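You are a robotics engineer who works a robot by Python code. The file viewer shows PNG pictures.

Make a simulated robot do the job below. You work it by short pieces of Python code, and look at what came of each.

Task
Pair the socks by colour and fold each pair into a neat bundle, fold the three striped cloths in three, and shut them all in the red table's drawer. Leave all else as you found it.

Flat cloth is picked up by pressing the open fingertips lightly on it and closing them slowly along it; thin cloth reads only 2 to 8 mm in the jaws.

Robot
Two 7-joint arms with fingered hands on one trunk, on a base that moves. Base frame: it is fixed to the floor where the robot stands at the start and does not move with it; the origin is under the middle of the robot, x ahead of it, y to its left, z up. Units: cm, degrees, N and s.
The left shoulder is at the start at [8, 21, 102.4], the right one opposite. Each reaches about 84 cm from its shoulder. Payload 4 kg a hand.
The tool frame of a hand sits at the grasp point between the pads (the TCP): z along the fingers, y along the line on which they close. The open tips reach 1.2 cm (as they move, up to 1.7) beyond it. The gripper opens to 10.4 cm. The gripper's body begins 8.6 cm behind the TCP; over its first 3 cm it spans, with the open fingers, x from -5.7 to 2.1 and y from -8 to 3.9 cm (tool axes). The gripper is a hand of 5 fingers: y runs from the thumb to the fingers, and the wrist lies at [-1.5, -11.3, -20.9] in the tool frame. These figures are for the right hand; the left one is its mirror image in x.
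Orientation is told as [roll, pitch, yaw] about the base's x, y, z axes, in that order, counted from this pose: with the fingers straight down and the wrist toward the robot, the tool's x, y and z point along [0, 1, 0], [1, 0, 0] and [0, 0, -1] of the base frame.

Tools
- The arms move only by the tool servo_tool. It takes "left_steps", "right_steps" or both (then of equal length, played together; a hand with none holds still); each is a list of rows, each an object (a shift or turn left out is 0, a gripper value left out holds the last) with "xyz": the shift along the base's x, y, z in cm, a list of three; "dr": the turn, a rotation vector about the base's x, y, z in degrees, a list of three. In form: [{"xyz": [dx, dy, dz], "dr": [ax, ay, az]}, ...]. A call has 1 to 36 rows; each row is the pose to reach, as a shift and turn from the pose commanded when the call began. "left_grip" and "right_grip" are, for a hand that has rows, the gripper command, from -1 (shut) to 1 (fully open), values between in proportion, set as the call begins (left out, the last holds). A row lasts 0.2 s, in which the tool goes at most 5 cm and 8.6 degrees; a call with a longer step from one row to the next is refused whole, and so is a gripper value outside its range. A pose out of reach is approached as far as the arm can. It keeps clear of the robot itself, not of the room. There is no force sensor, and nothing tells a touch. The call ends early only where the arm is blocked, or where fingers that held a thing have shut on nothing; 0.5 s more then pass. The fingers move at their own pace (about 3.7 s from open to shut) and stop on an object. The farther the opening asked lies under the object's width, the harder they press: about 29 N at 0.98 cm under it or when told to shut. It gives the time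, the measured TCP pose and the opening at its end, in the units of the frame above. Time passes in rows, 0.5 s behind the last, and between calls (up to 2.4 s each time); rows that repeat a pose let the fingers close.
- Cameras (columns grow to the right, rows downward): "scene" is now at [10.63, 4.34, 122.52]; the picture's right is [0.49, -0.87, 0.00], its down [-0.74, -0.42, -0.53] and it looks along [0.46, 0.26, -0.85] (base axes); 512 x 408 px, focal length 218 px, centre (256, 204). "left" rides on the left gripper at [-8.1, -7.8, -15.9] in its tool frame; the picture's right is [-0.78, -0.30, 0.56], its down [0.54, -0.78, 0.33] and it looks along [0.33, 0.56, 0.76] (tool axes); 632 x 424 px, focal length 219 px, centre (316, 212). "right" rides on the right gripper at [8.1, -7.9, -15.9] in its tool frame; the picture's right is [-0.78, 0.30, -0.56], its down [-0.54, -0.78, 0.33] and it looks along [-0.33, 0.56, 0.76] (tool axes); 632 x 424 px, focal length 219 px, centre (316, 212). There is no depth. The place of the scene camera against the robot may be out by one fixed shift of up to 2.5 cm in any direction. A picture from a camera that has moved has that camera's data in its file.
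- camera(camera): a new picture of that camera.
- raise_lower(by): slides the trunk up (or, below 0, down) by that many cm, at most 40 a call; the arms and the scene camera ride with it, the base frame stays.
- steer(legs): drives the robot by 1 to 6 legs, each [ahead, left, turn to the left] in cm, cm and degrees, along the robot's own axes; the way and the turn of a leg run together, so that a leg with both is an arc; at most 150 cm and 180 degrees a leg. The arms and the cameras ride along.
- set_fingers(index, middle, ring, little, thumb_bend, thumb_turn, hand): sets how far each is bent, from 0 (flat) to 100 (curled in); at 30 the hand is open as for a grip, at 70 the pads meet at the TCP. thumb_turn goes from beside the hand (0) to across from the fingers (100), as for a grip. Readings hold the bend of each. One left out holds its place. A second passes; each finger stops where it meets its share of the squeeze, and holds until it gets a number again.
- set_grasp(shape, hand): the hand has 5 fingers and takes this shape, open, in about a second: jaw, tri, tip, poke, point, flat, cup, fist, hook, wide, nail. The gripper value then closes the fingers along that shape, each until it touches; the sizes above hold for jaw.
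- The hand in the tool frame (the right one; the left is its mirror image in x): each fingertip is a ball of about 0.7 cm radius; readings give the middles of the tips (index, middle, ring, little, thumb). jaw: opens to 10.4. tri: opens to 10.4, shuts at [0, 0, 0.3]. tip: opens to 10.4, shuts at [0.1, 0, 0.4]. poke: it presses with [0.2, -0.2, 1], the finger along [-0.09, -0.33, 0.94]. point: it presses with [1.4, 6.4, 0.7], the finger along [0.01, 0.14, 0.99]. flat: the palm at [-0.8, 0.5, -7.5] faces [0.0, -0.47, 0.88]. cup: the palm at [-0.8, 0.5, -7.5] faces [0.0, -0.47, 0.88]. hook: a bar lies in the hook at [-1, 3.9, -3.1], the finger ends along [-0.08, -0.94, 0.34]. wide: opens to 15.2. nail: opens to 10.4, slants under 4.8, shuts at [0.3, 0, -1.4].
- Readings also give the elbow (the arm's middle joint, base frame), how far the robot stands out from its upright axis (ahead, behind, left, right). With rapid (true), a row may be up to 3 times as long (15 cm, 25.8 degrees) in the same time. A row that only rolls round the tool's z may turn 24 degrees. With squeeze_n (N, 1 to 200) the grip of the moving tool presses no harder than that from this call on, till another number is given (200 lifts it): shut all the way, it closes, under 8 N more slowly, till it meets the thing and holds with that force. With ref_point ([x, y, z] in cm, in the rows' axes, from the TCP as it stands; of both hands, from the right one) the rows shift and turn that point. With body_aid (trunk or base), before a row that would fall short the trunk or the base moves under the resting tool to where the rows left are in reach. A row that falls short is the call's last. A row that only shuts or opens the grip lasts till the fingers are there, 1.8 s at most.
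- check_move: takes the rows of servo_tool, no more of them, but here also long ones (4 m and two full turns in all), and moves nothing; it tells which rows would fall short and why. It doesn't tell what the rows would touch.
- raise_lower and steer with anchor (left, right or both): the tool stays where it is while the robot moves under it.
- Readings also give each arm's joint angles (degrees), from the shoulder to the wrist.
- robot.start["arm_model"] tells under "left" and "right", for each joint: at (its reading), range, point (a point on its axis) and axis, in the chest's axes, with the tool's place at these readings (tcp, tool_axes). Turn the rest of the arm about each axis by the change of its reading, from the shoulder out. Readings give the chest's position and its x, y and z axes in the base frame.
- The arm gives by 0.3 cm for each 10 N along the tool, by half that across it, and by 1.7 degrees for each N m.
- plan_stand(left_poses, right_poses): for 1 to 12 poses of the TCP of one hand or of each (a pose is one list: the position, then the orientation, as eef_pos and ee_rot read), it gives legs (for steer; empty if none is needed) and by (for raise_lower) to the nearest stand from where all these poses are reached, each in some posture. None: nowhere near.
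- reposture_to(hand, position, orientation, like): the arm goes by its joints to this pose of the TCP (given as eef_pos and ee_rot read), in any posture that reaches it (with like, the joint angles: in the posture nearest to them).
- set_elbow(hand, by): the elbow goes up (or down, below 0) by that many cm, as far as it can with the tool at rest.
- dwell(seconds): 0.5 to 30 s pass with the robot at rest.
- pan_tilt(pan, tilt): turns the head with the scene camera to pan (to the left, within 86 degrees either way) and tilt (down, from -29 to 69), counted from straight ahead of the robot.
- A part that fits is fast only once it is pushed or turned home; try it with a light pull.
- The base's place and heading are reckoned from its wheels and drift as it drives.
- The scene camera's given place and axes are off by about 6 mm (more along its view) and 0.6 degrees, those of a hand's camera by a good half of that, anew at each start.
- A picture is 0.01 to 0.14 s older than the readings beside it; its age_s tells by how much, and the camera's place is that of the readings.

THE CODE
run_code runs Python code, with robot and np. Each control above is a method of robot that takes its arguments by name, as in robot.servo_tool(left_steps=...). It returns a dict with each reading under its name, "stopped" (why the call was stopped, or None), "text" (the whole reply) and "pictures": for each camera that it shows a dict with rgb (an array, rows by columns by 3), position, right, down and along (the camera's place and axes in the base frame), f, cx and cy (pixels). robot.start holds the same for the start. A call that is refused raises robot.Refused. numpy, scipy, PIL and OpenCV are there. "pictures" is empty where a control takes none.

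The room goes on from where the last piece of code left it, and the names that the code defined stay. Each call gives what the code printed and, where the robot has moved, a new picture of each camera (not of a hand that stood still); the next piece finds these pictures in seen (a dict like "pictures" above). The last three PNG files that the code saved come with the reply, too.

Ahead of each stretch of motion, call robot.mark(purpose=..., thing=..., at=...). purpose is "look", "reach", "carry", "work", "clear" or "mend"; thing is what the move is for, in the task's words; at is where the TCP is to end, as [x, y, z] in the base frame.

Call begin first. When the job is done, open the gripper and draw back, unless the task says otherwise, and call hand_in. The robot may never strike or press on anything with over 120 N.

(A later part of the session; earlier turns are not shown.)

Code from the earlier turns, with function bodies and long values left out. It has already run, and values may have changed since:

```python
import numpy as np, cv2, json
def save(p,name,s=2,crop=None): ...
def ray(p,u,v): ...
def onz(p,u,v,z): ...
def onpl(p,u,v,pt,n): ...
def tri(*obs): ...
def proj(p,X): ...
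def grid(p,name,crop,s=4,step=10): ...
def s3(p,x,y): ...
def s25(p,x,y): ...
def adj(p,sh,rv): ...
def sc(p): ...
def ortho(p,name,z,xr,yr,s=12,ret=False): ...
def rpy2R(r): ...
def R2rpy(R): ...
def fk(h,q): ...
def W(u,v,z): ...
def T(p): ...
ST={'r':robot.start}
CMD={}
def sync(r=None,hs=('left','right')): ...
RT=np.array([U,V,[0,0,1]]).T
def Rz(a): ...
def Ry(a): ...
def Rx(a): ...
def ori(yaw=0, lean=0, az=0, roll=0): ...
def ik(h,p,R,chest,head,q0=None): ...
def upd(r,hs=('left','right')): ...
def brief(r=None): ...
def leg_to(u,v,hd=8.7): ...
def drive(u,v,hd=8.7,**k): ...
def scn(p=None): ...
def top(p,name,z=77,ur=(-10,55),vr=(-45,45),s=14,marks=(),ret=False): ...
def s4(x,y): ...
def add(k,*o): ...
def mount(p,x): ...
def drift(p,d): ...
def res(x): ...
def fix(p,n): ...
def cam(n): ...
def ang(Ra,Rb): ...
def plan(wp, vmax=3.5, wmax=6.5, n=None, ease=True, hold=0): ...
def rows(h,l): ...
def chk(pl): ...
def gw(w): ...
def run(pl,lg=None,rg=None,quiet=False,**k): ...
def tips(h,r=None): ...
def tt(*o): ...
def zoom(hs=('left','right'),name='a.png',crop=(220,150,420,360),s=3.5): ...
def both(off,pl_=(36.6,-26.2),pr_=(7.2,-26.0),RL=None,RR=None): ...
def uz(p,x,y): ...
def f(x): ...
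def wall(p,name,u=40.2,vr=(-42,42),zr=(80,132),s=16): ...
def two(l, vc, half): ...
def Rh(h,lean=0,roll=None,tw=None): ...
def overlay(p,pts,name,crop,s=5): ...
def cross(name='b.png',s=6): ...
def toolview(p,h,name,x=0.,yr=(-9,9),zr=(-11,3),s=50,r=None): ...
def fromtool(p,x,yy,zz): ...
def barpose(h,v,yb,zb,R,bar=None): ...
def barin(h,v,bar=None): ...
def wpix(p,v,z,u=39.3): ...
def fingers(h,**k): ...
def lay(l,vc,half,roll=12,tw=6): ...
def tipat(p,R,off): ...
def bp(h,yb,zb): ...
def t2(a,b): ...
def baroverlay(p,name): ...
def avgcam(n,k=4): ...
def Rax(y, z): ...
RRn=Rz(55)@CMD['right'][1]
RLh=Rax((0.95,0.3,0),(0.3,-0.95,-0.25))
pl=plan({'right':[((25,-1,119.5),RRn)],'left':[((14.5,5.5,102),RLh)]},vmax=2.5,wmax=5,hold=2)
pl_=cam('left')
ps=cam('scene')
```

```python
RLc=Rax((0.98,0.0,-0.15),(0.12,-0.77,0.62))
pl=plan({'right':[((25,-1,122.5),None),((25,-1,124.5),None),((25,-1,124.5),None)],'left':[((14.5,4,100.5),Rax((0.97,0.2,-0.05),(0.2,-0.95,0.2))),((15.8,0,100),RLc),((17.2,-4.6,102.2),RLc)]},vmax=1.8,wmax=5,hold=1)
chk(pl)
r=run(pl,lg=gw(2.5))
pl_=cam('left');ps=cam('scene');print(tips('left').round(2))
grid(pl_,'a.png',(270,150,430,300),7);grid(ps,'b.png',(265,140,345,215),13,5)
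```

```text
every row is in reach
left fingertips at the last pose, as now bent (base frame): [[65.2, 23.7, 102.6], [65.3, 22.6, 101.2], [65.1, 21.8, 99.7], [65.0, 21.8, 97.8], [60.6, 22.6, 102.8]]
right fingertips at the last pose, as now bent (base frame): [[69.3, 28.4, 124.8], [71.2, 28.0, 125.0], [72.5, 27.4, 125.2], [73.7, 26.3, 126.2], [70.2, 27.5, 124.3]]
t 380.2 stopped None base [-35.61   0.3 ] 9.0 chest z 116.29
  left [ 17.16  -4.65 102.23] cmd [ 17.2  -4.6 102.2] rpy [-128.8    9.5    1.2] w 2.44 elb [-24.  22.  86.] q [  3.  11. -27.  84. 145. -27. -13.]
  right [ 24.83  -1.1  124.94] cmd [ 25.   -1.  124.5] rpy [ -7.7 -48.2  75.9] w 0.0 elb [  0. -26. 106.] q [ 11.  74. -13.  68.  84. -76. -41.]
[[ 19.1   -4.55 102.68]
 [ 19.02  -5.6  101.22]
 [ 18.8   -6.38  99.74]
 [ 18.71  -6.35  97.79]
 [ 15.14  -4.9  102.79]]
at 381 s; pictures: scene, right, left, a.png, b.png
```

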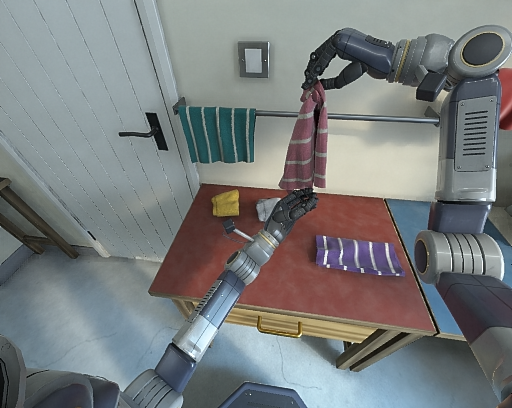

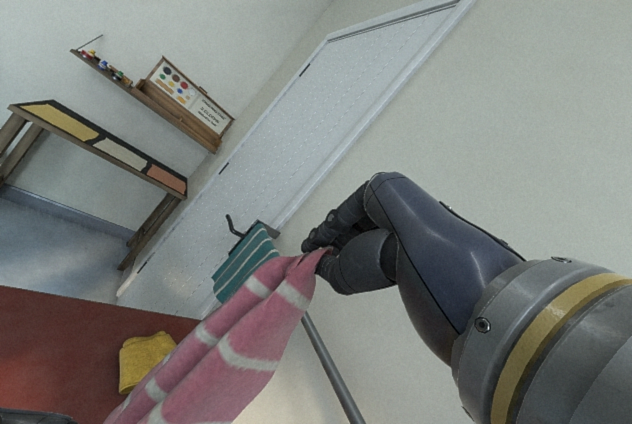

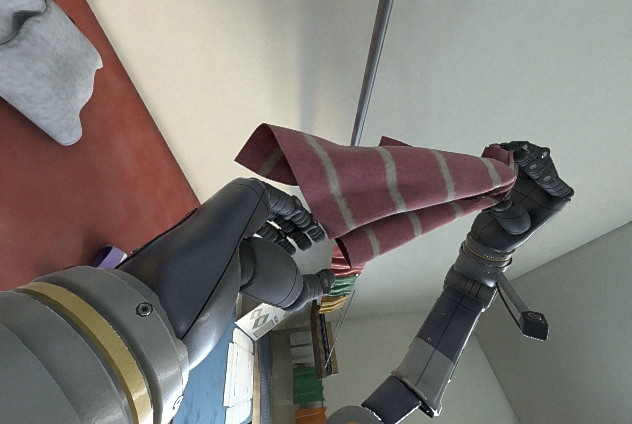

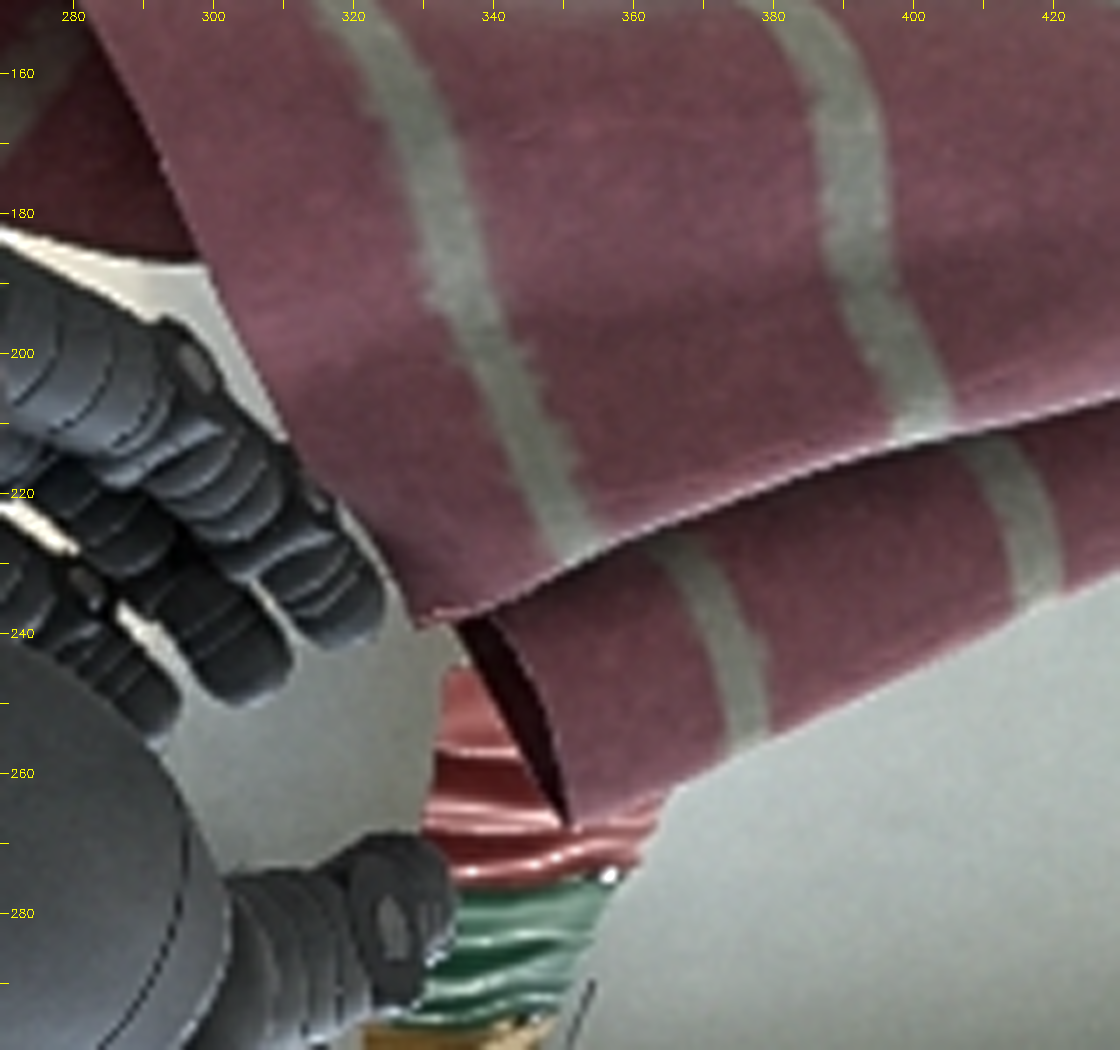

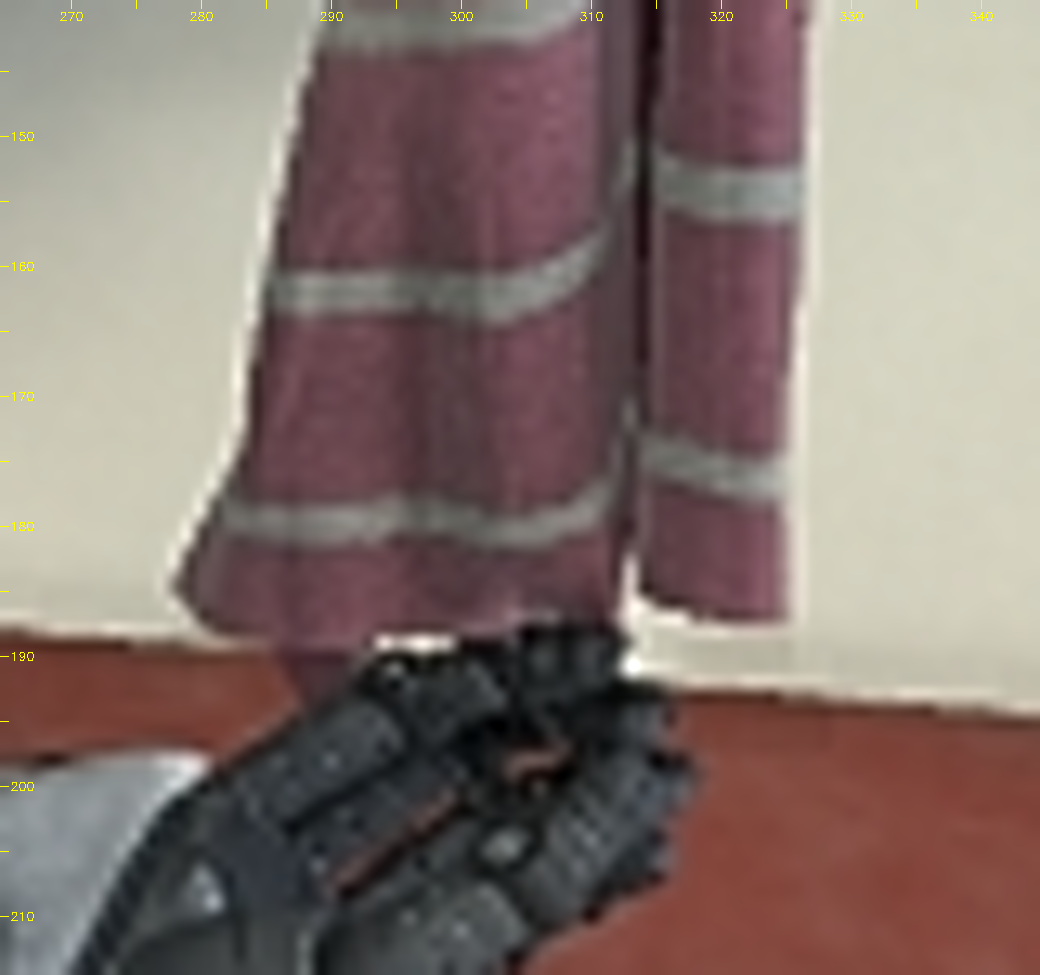

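```python
print('fold',tt((pl_,350,267.5),(ps,325,187.3)),'s1 fold',tt((pl_,375.5,256),(ps,325,176.5)),'bulge',tt((pl_,329,239),(ps,307,188)))
for n,p in (('TL',(17.46,-5.04,105.13)),('s1edge',(18.54,-4.81,107.45)),('fold',(16.2,-7.82,106.0))):
    print(n,proj(ps,W(*p)).round(1),proj(pl_,W(*p)).round(1))
for z in (104,104.5,105,105.5):
    x=onz(ps,313.7,185.8,z) if False else None
    d=ps['along']+ps['right']*(313.7-ps['cx'])/ps['f']+ps['down']*(185.8-ps['cy'])/ps['f'];X=ps['position']+d*(z-ps['position'][2])/d[2]
    print(z,T(X).round(2),proj(pl_,X).round(1))
print(T(pl_['position']))
for t in tips('left'): print(proj(pl_,W(*t)).round(1),proj(ps,W(*t)).round(1))
```

```text
fold (array([ 16.56,  -7.33, 105.91]), [0.05, 0.05]) s1 fold (array([ 17.2 ,  -6.81, 108.54]), [0.13, 0.13]) bulge (array([ 18.07,  -3.72, 103.8 ]), [0.15, 0.15])
TL [313.9 186.4] [343.7 249.5]
s1edge [314.4 175.6] [365.4 236. ]
fold [327.4 188. ] [350.6 273.4]
104 [ 19.07  -5.26 104.  ] [328.5 236.8]
104.5 [ 18.45  -5.14 104.5 ] [334.9 241.3]
105 [ 17.83  -5.03 105.  ] [341.5 246. ]
105.5 [ 17.22  -4.91 105.5 ] [348.4 250.8]
[  8.42  12.83 100.34]
[315.3 233.8] [309.9 189.6]
[299.8 241.6] [313.2 194.5]
[284.9 248.9] [315.3 199.6]
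[264.5 251.5] [313.9 205.2]
[322.6 275.9] [312.1 200.3]
at 381 s; pictures: none, as the robot has not moved
```

```python
RLc2=Rz(-22)@RLc
o=(-0.6,1.97,0.4)
pl=plan({'left':[tipat((18.6,-6.0,103.3),RLc2,o),tipat((18.45,-6.2,106.4),RLc2,o)]},vmax=0.8,wmax=5)
r=run(pl);print(tips('left').round(2))
pl_=cam('left');ps=cam('scene')
grid(pl_,'a.png',(270,150,430,300),7);grid(ps,'b.png',(275,140,345,205),14,5)
```

```text
t 383.7 stopped None base [-35.61   0.3 ] 9.0 chest z 116.33
  left [ 16.54  -5.59 106.08] cmd [ 16.5   -5.53 106.02] rpy [-129.1    9.7  -21. ] w 2.44 elb [-18.  25.  88.] q [ 16.  24. -39.  78. 132. -42.  18.]
  right [ 24.83  -1.09 124.94] cmd [ 25.   -1.  124.5] rpy [ -7.8 -48.2  75.9] w 0.0 elb [  0. -26. 106.] q [ 11.  74. -13.  68.  84. -76. -41.]
[[ 18.37  -6.22 106.52]
 [ 17.89  -7.17 105.06]
 [ 17.39  -7.81 103.6 ]
 [ 17.3   -7.75 101.65]
 [ 14.57  -5.05 106.65]]
at 384 s; pictures: scene, left, a.png, b.png
```

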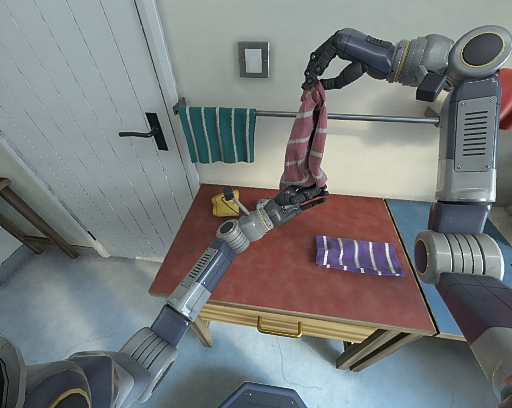

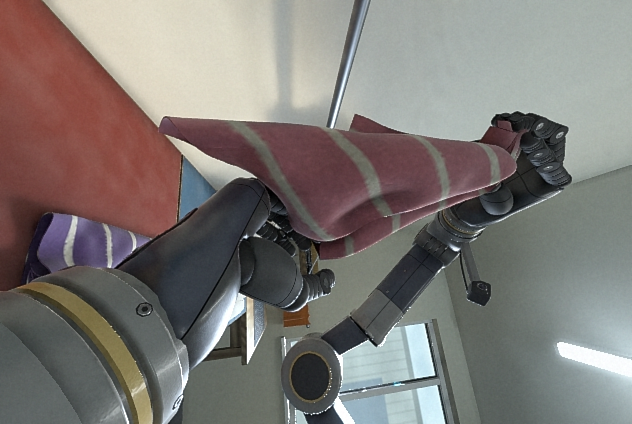

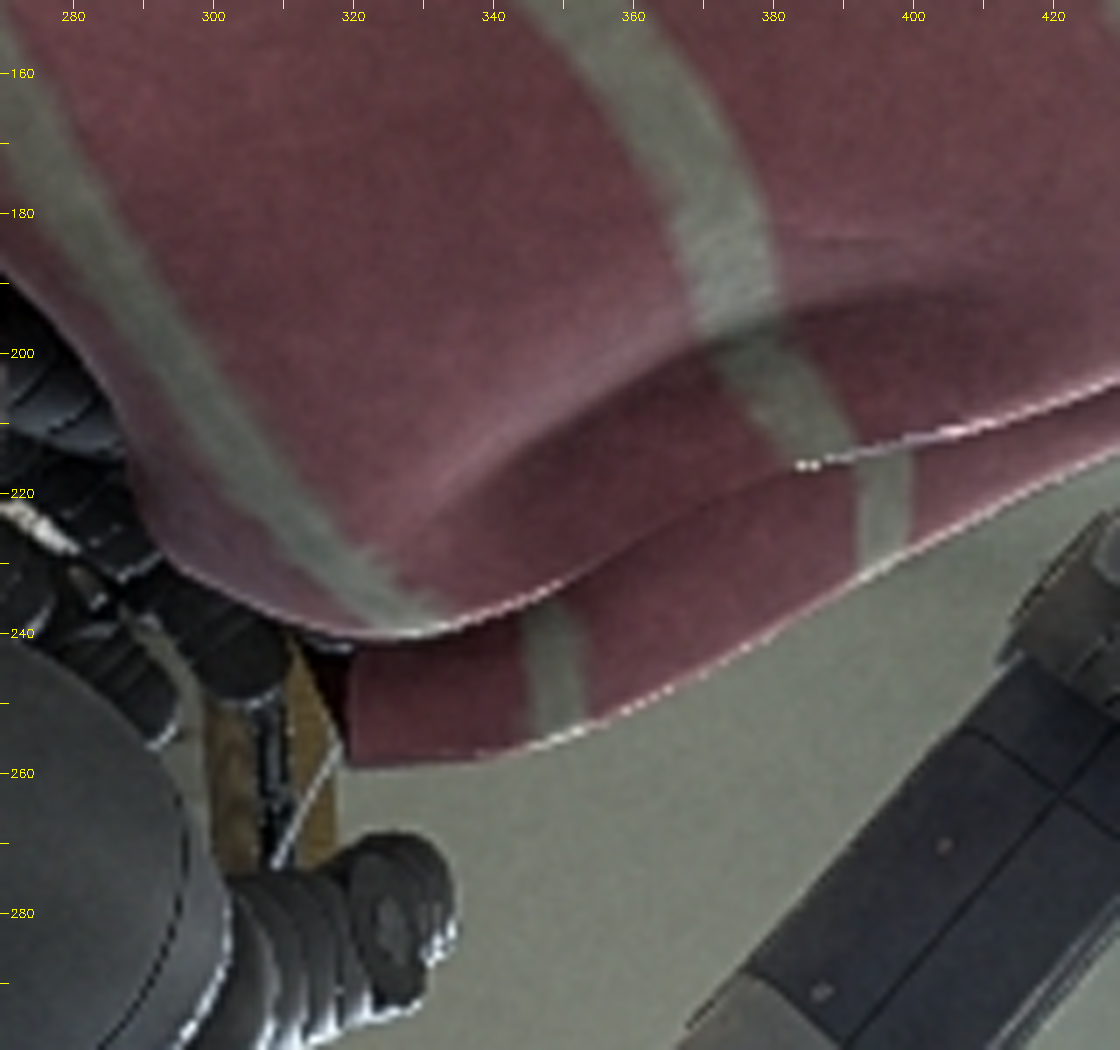

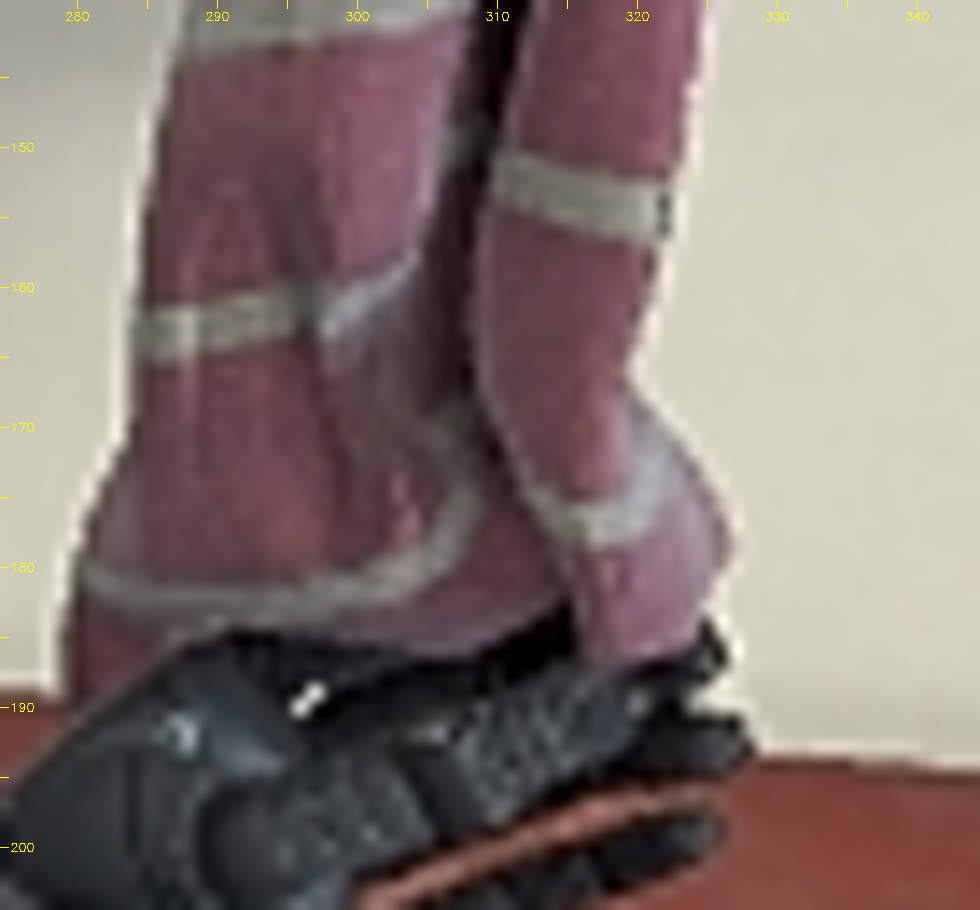

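```python
r=ST['r'];Rl=rpy2R(r['left_ee_rot']);pL=np.array(r['left_eef_pos'])
for k,a,b in [('corner a',(319.5,259),(316.5,187)),('corner b',(319.5,259),(320,186.5)),('s1',(349,254.5),(315,177)),('s1 b',(349,254.5),(317.5,177.5)),('bot far',(319.5,243),(323,185.5))]:
    x,e=tri((pl_,*a),(ps,*b));print(k,T(x).round(2),e,(Rl.T@(x-pL)).round(2))
print(np.round(RT.T@Rl,2))
```

```text
corner a [ 15.92  -5.29 106.47] [0.13, 0.13] [-0.25 -0.73  0.13]
corner b [ 15.99  -6.05 106.59] [0.09, 0.09] [ 0.05 -0.43  0.77]
s1 [ 16.09  -4.54 108.99] [0.04, 0.04] [-2.64 -1.27  1.09]
s1 b [ 16.05  -5.04 109.04] [0.13, 0.13] [-2.39 -1.14  1.51]
bot far [ 17.22  -6.78 106.5 ] [0.53, 0.53] [0.09 0.98 1.05]
[[-0.35  0.92 -0.18]
 [-0.54 -0.35 -0.76]
 [-0.76 -0.17  0.62]]
at 384 s; pictures: none, as the robot has not moved
```

```python
c=T(CMD['left'][0])
r=run(plan({'left':[((c[0]-0.3,c[1]+0.2,c[2]+1.7),None)]},n=4,ease=False))
pl_=cam('left');grid(pl_,'a.png',(270,180,400,300),7)
r=run(plan({'left':[(None,None)]},n=6,ease=False),lg=-1);print(r['left_bend'])
pl_=cam('left');ps=cam('scene')
grid(pl_,'b.png',(270,180,400,300),7);grid(ps,'c.png',(275,140,345,205),14,5)
```

```text
t 385.2 stopped None base [-35.61   0.3 ] 9.0 chest z 116.37
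  left [ 16.16  -5.4  107.76] cmd [ 16.2   -5.33 107.72] rpy [-129.1    9.7  -21. ] w 2.44 elb [-18.  26.  88.] q [ 18.  25. -42.  82. 131. -40.  21.]
  right [ 24.83  -1.09 124.94] cmd [ 25.   -1.  124.5] rpy [ -7.8 -48.2  75.9] w 0.0 elb [ -0. -26. 106.] q [ 11.  74. -13.  68.  84. -76. -41.]
t 388.5 stopped None base [-35.61   0.3 ] 9.0 chest z 116.37
  left [ 16.17  -5.4  107.76] cmd [ 16.2   -5.33 107.72] rpy [-129.2    9.6  -21. ] w 0.0 elb [-18.  26.  88.] q [ 18.  25. -42.  82. 131. -40.  21.]
  right [ 24.83  -1.09 124.94] cmd [ 25.   -1.  124.5] rpy [ -7.8 -48.2  75.9] w 0.0 elb [ -0. -26. 106.] q [ 11.  74. -13.  68.  84. -76. -41.]
[70.0, 70.0, 72.0, 72.0, 70.0, 100.0]
at 389 s; pictures: scene, left, a.png, b.png, c.png
```

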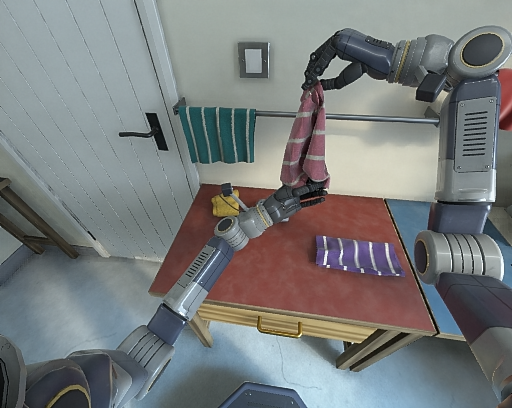

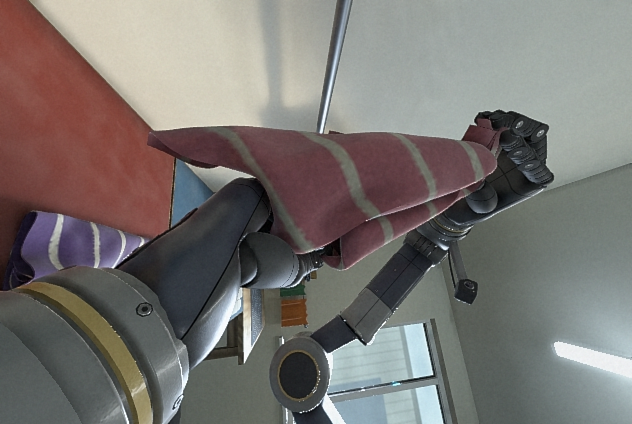

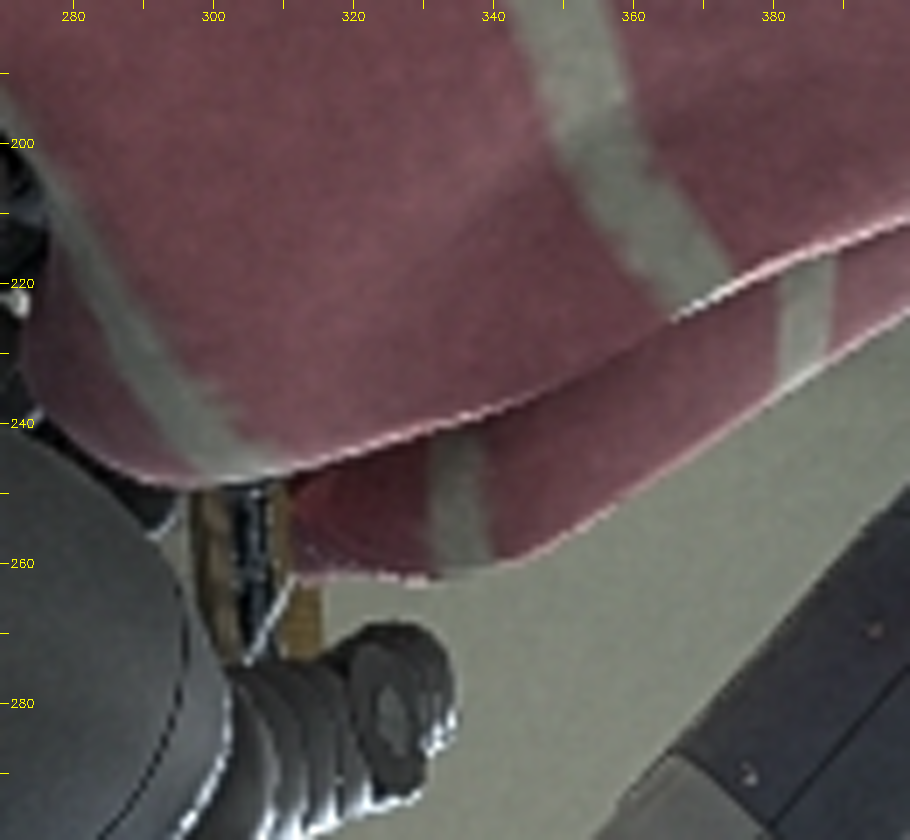

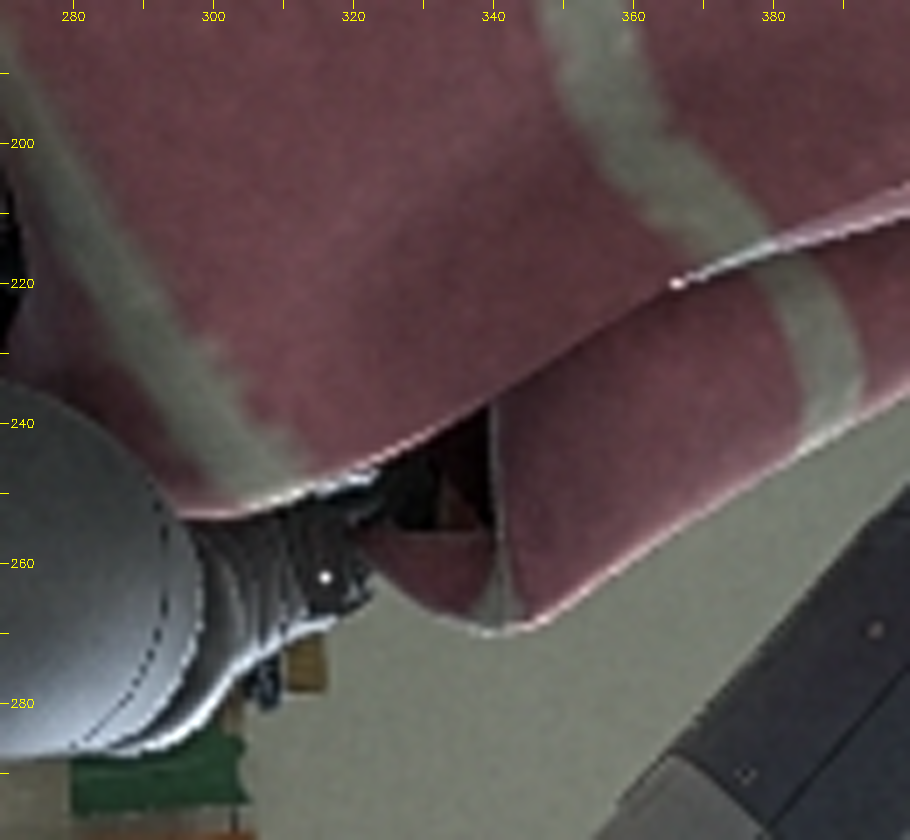

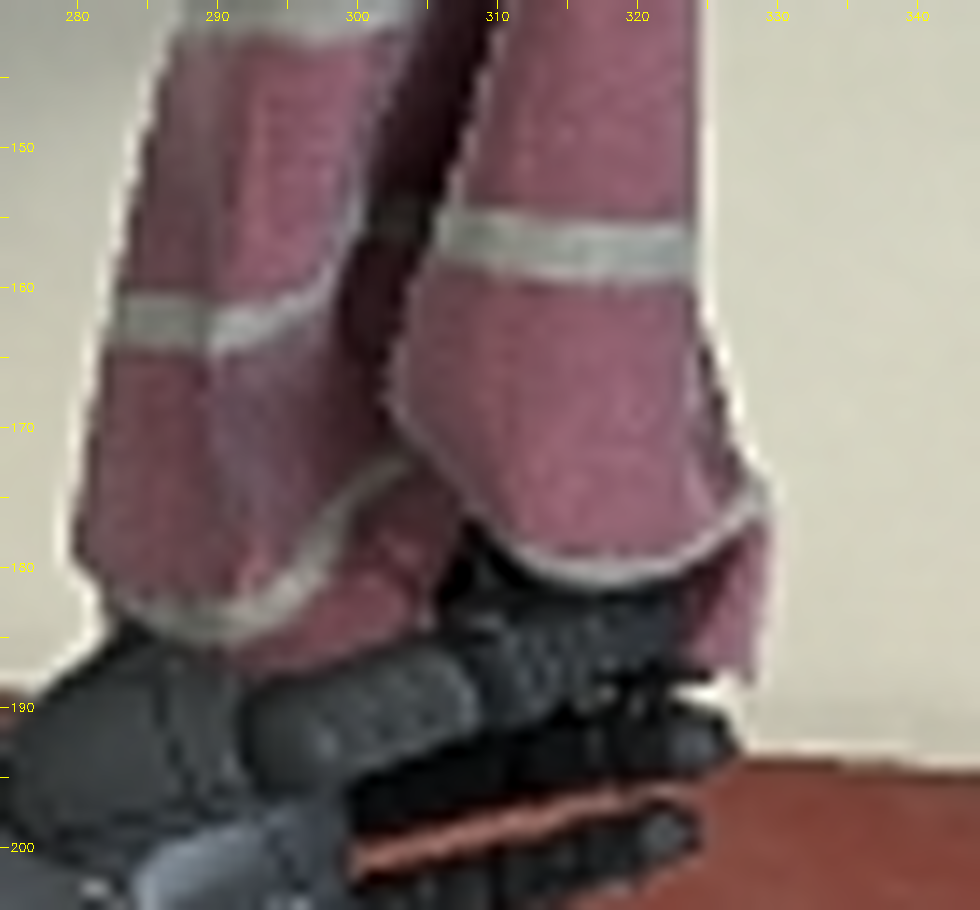

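```python
RLh=Rax((0.97,0.24,0),(0.24,-0.95,-0.2))
pl=plan({'left':[((14,-1,108),Rax((0.98,0,-0.15),(0.05,-0.88,0.45))),((15,7.5,113),RLh)],'right':[((24,-3,123),None),((19,-8.5,121),Rz(-25)@CMD['right'][1])]},vmax=2.0,wmax=5,hold=1)
chk(pl)
r=run(pl)
pl_=cam('left');ps=cam('scene');pr=cam('right')
save(pl_,'a.png',2);save(ps,'b.png',4,(190,60,400,260))
```

```text
every row is in reach
left fingertips at the last pose, as now bent (base frame): [[59.2, 34.4, 113.6], [59.4, 34.9, 111.6], [58.7, 35.4, 110.3], [58.3, 36.8, 109.2], [58.8, 34.7, 112.6]]
right fingertips at the last pose, as now bent (base frame): [[64.8, 20.3, 121.3], [66.4, 19.1, 121.5], [67.2, 18.0, 121.7], [67.9, 16.5, 122.7], [65.2, 19.0, 120.8]]
t 392.3 stopped None base [-35.61   0.3 ] 9.0 chest z 116.34
  left [ 14.98   7.48 113.08] cmd [ 15.    7.5 113. ] rpy [-78.5   0.1  14. ] w 0.0 elb [-17.  35.  92.] q [ 46.  39. -46. 119.  55. -59.  76.]
  right [ 18.81  -8.56 121.43] cmd [ 19.   -8.5 121. ] rpy [ -8.1 -48.3  51.2] w 0.0 elb [ -6. -31.  99.] q [ 23.  57. -16. 106.  62. -74. -14.]
at 394 s; pictures: scene, right, left, a.png, b.png
```

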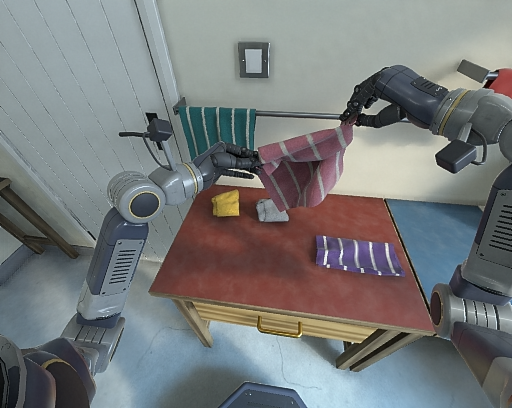

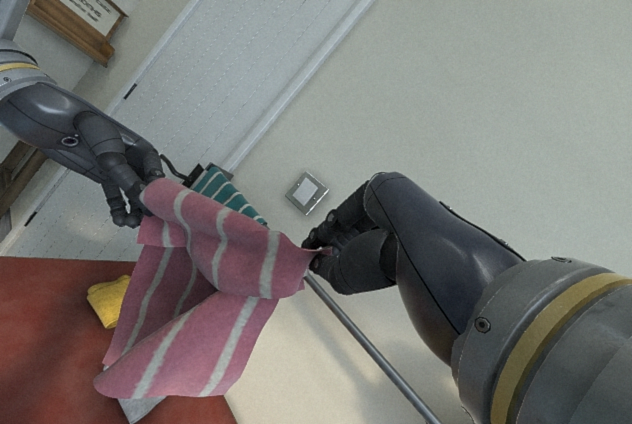

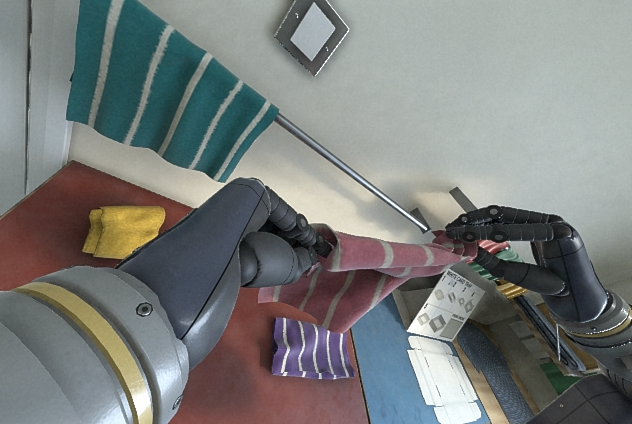

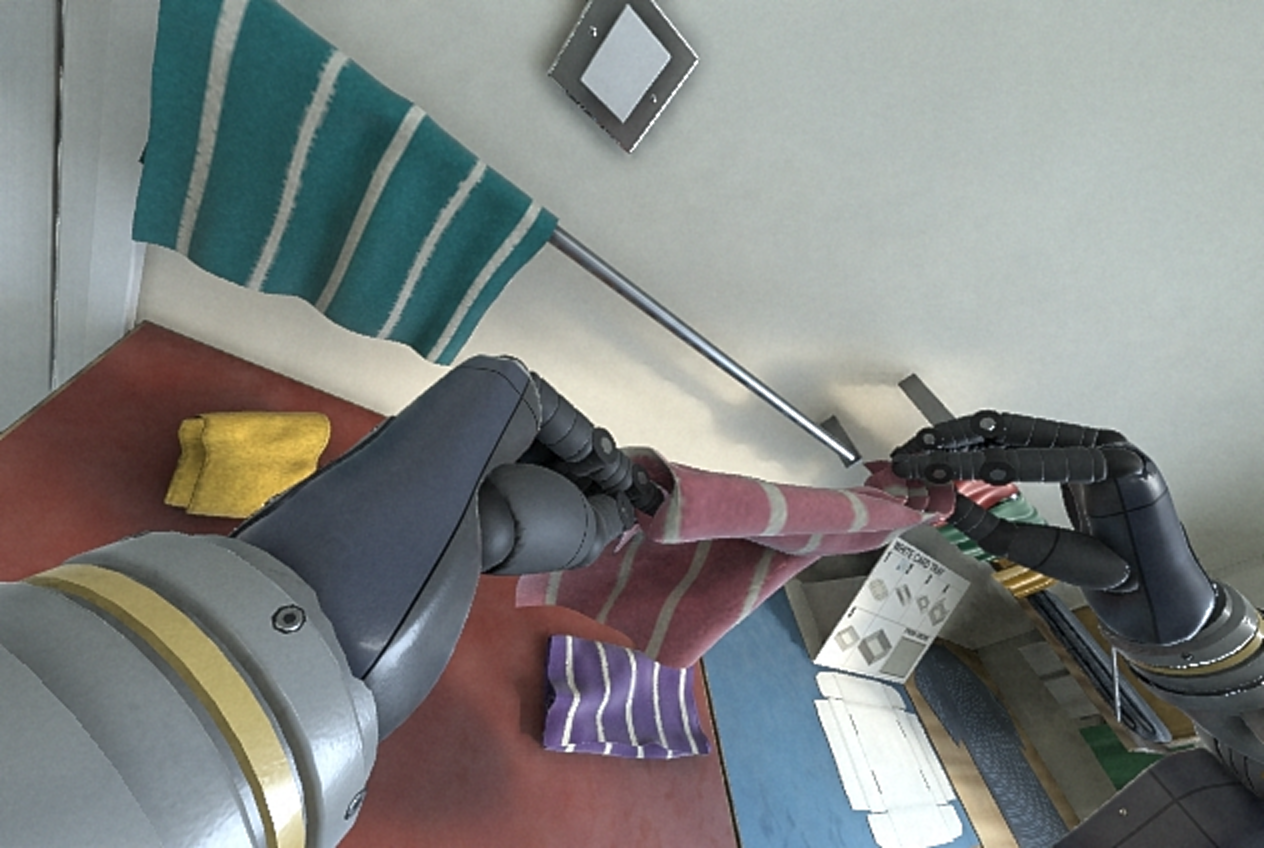

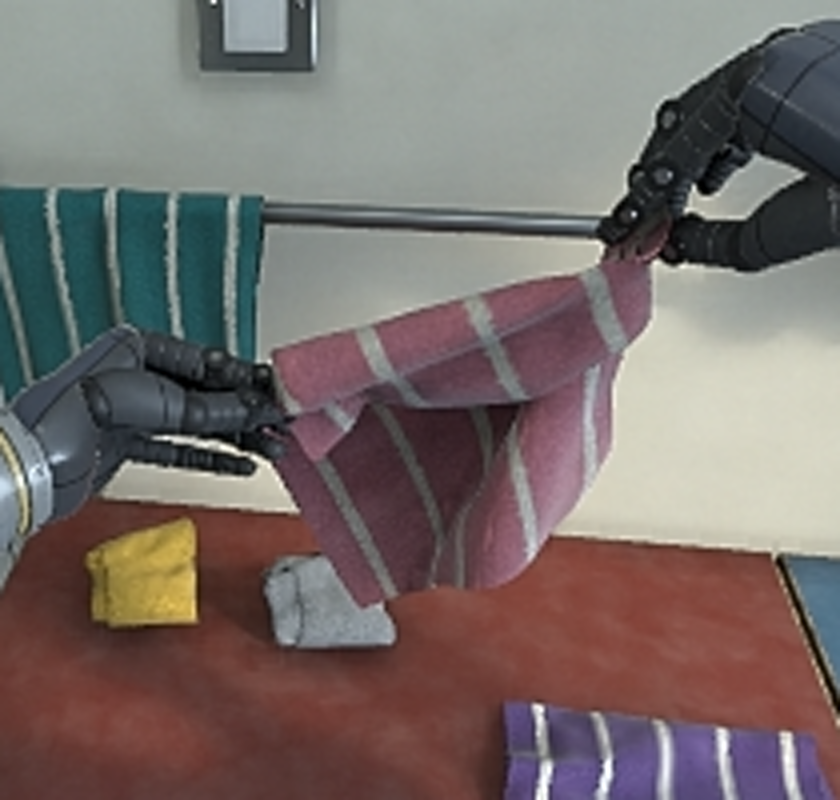

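```python
RL2=Rax((0.95,0.1,0.3),(0.3,-0.7,-0.65));RR2=Rax((0.97,-0.24,0),(0.24,0.97,-0.1))
pl=plan({'left':[((16,7,118),None),((17,3,121.5),RL2)],'right':[((18.5,-10,113),Rz(5)@CMD['right'][1]),((18,-5,104),RR2)]},vmax=2.2,wmax=6,hold=0)
chk(pl)
r=run(pl)
ps=cam('scene');save(ps,'a.png',4,(190,60,400,260))
r=run(plan({'right':[(None,None)]},n=8,ease=False),rg=gw(3.6))
pl_=cam('left');ps=cam('scene');pr=cam('right')
save(pr,'b.png',2);save(ps,'c.png',4,(190,60,400,260))
```

```text
every row is in reach
left fingertips at the last pose, as now bent (base frame): [[61.8, 29.9, 121.9], [62.3, 31.5, 120.4], [61.6, 32.7, 119.6], [61.4, 34.6, 119.5], [61.9, 31.1, 121.4]]
right fingertips at the last pose, as now bent (base frame): [[63.8, 23.3, 105.1], [63.8, 23.1, 103.1], [63.5, 22.6, 101.8], [63.5, 21.2, 100.4], [62.9, 23.1, 104.0]]
t 398.5 stopped None base [-35.61   0.3 ] 9.0 chest z 116.25
  left [ 16.98   2.98 121.6 ] cmd [ 17.    3.  121.5] rpy [-47.1 -18.1   7.1] w 0.0 elb [ -4.  38. 110.] q [ 33.  80. -46. 109.  53. -75.  77.]
  right [ 17.77  -5.04 104.48] cmd [ 18.  -5. 104.] rpy [ 84.3   0.  -14.1] w 0.0 elb [-22. -22.  87.] q [ 14.  15. -11. 110.  56. -54.  46.]
t 402.2 stopped None base [-35.61   0.3 ] 9.0 chest z 116.25
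  left [ 17.     3.   121.54] cmd [ 17.    3.  121.5] rpy [-47.1 -18.1   7.1] w 0.0 elb [ -4.  38. 110.] q [ 33.  80. -46. 109.  53. -75.  77.]
  right [ 17.78  -5.06 104.43] cmd [ 18.  -5. 104.] rpy [ 84.2  -0.1 -14.1] w 3.8 elb [-22. -22.  87.] q [ 14.  15. -11. 110.  56. -53.  45.]
at 404 s; pictures: scene, right, left, a.png, b.png, c.png
```

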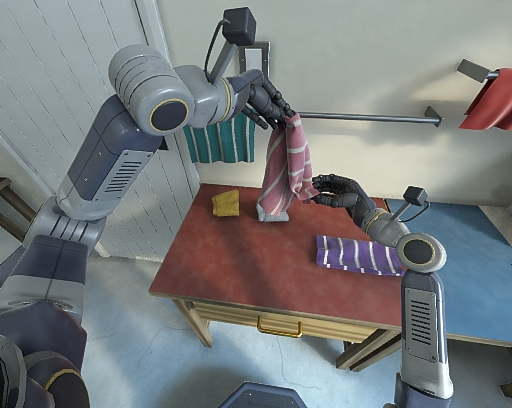

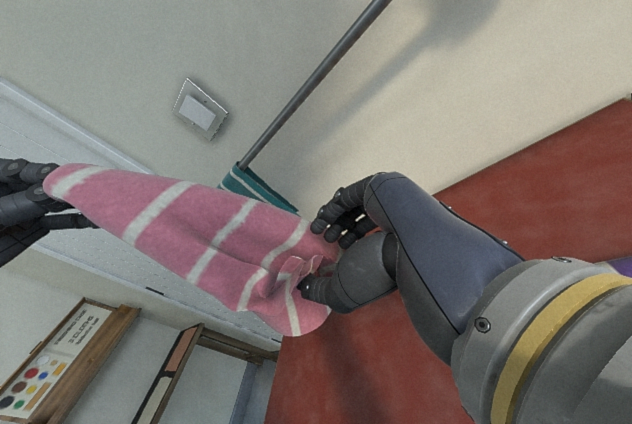

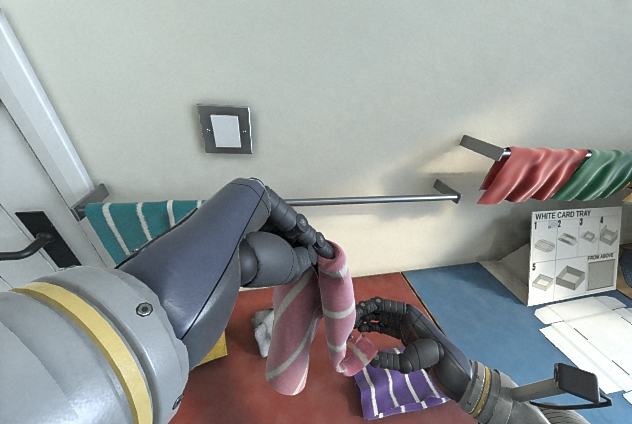

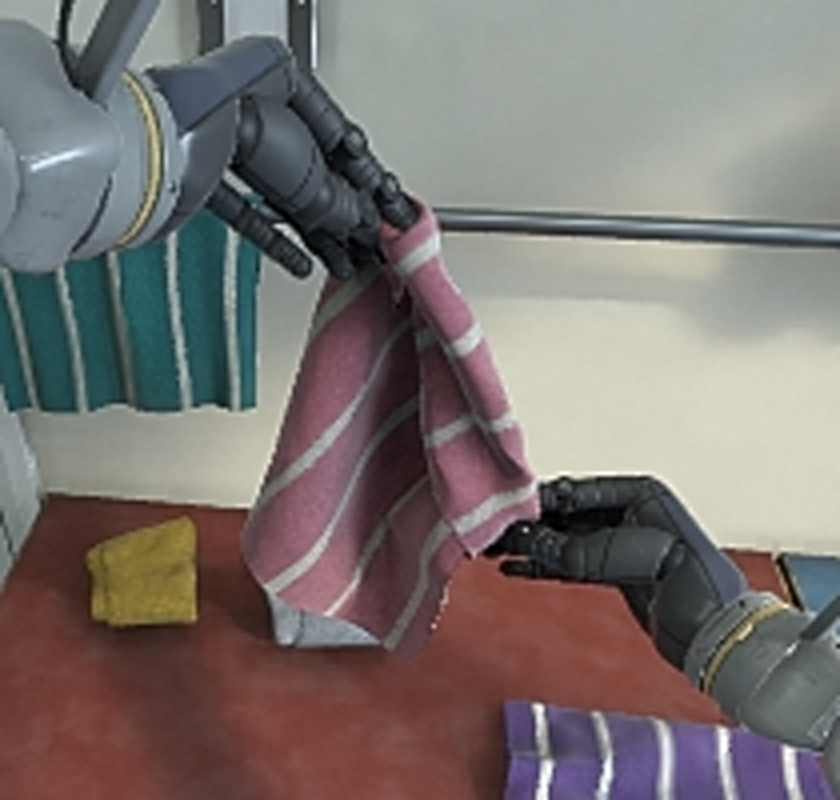

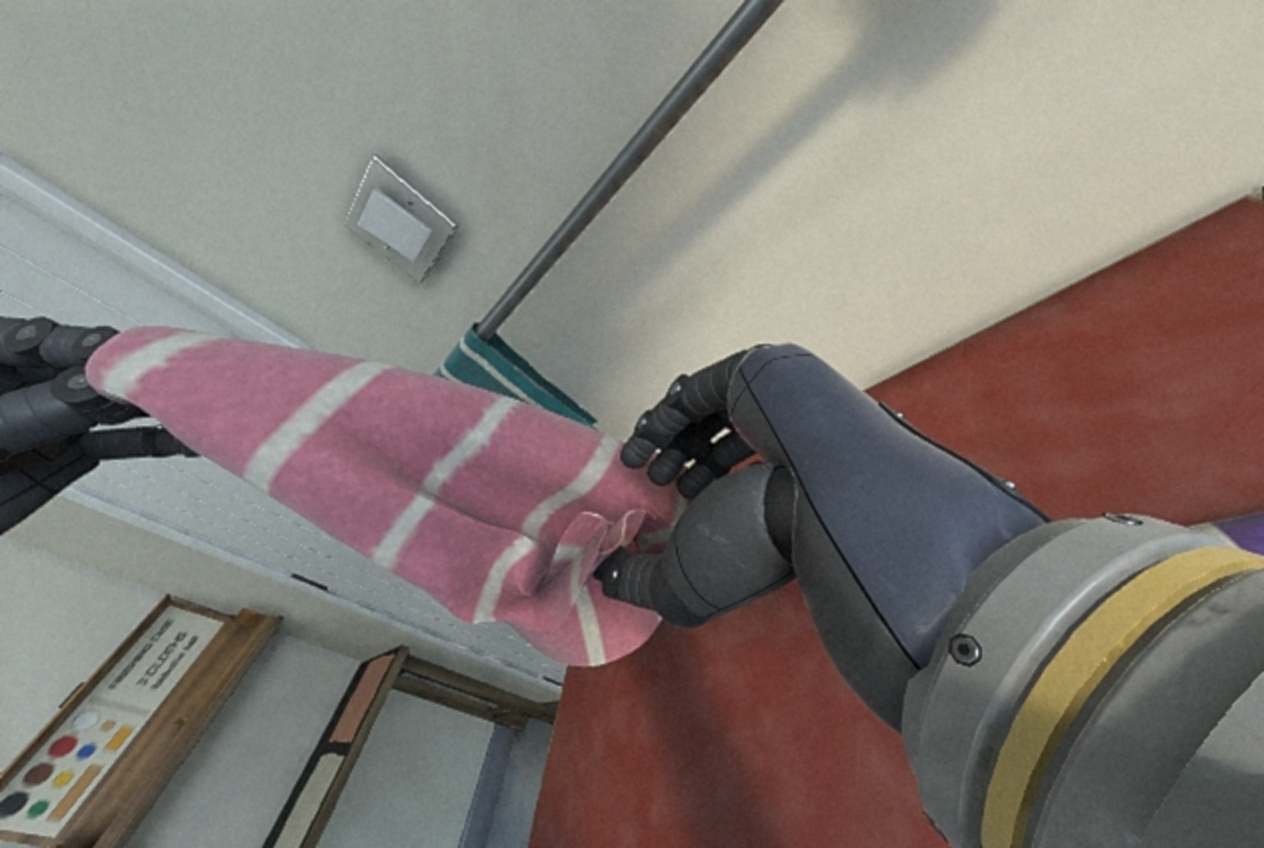

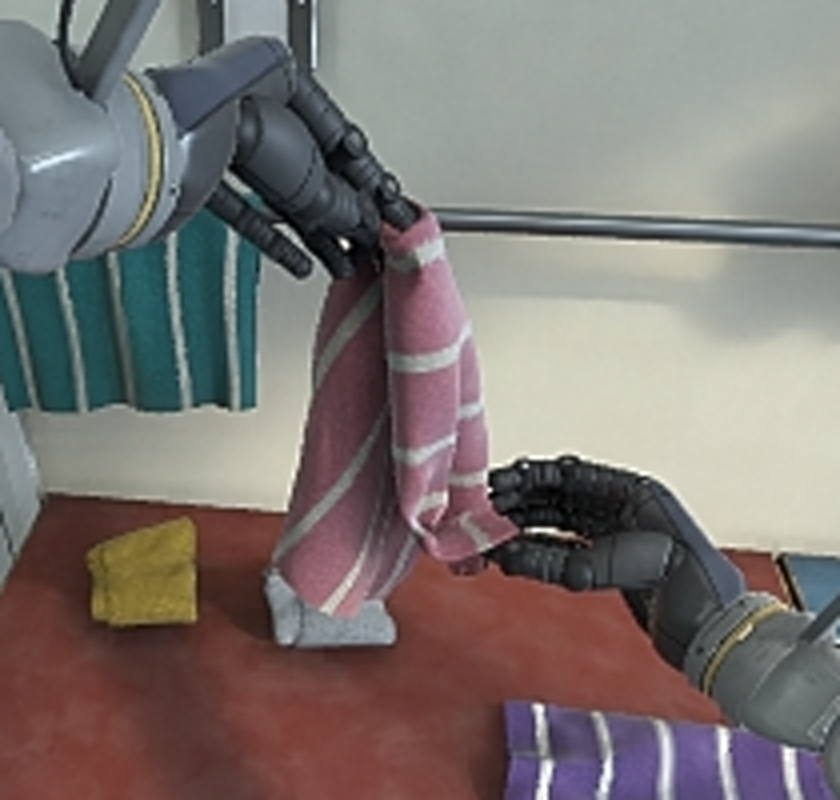

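```python
pl_=avgcam('left',3);ps=avgcam('scene',3);pr=avgcam('right',3)
grid(pr,'a.png',(220,195,360,345),8);grid(pl_,'b.png',(310,290,410,400),10);grid(ps,'c.png',(275,160,335,220),16,5)
```

```text
at 406 s; pictures: a.png, b.png, c.png
```

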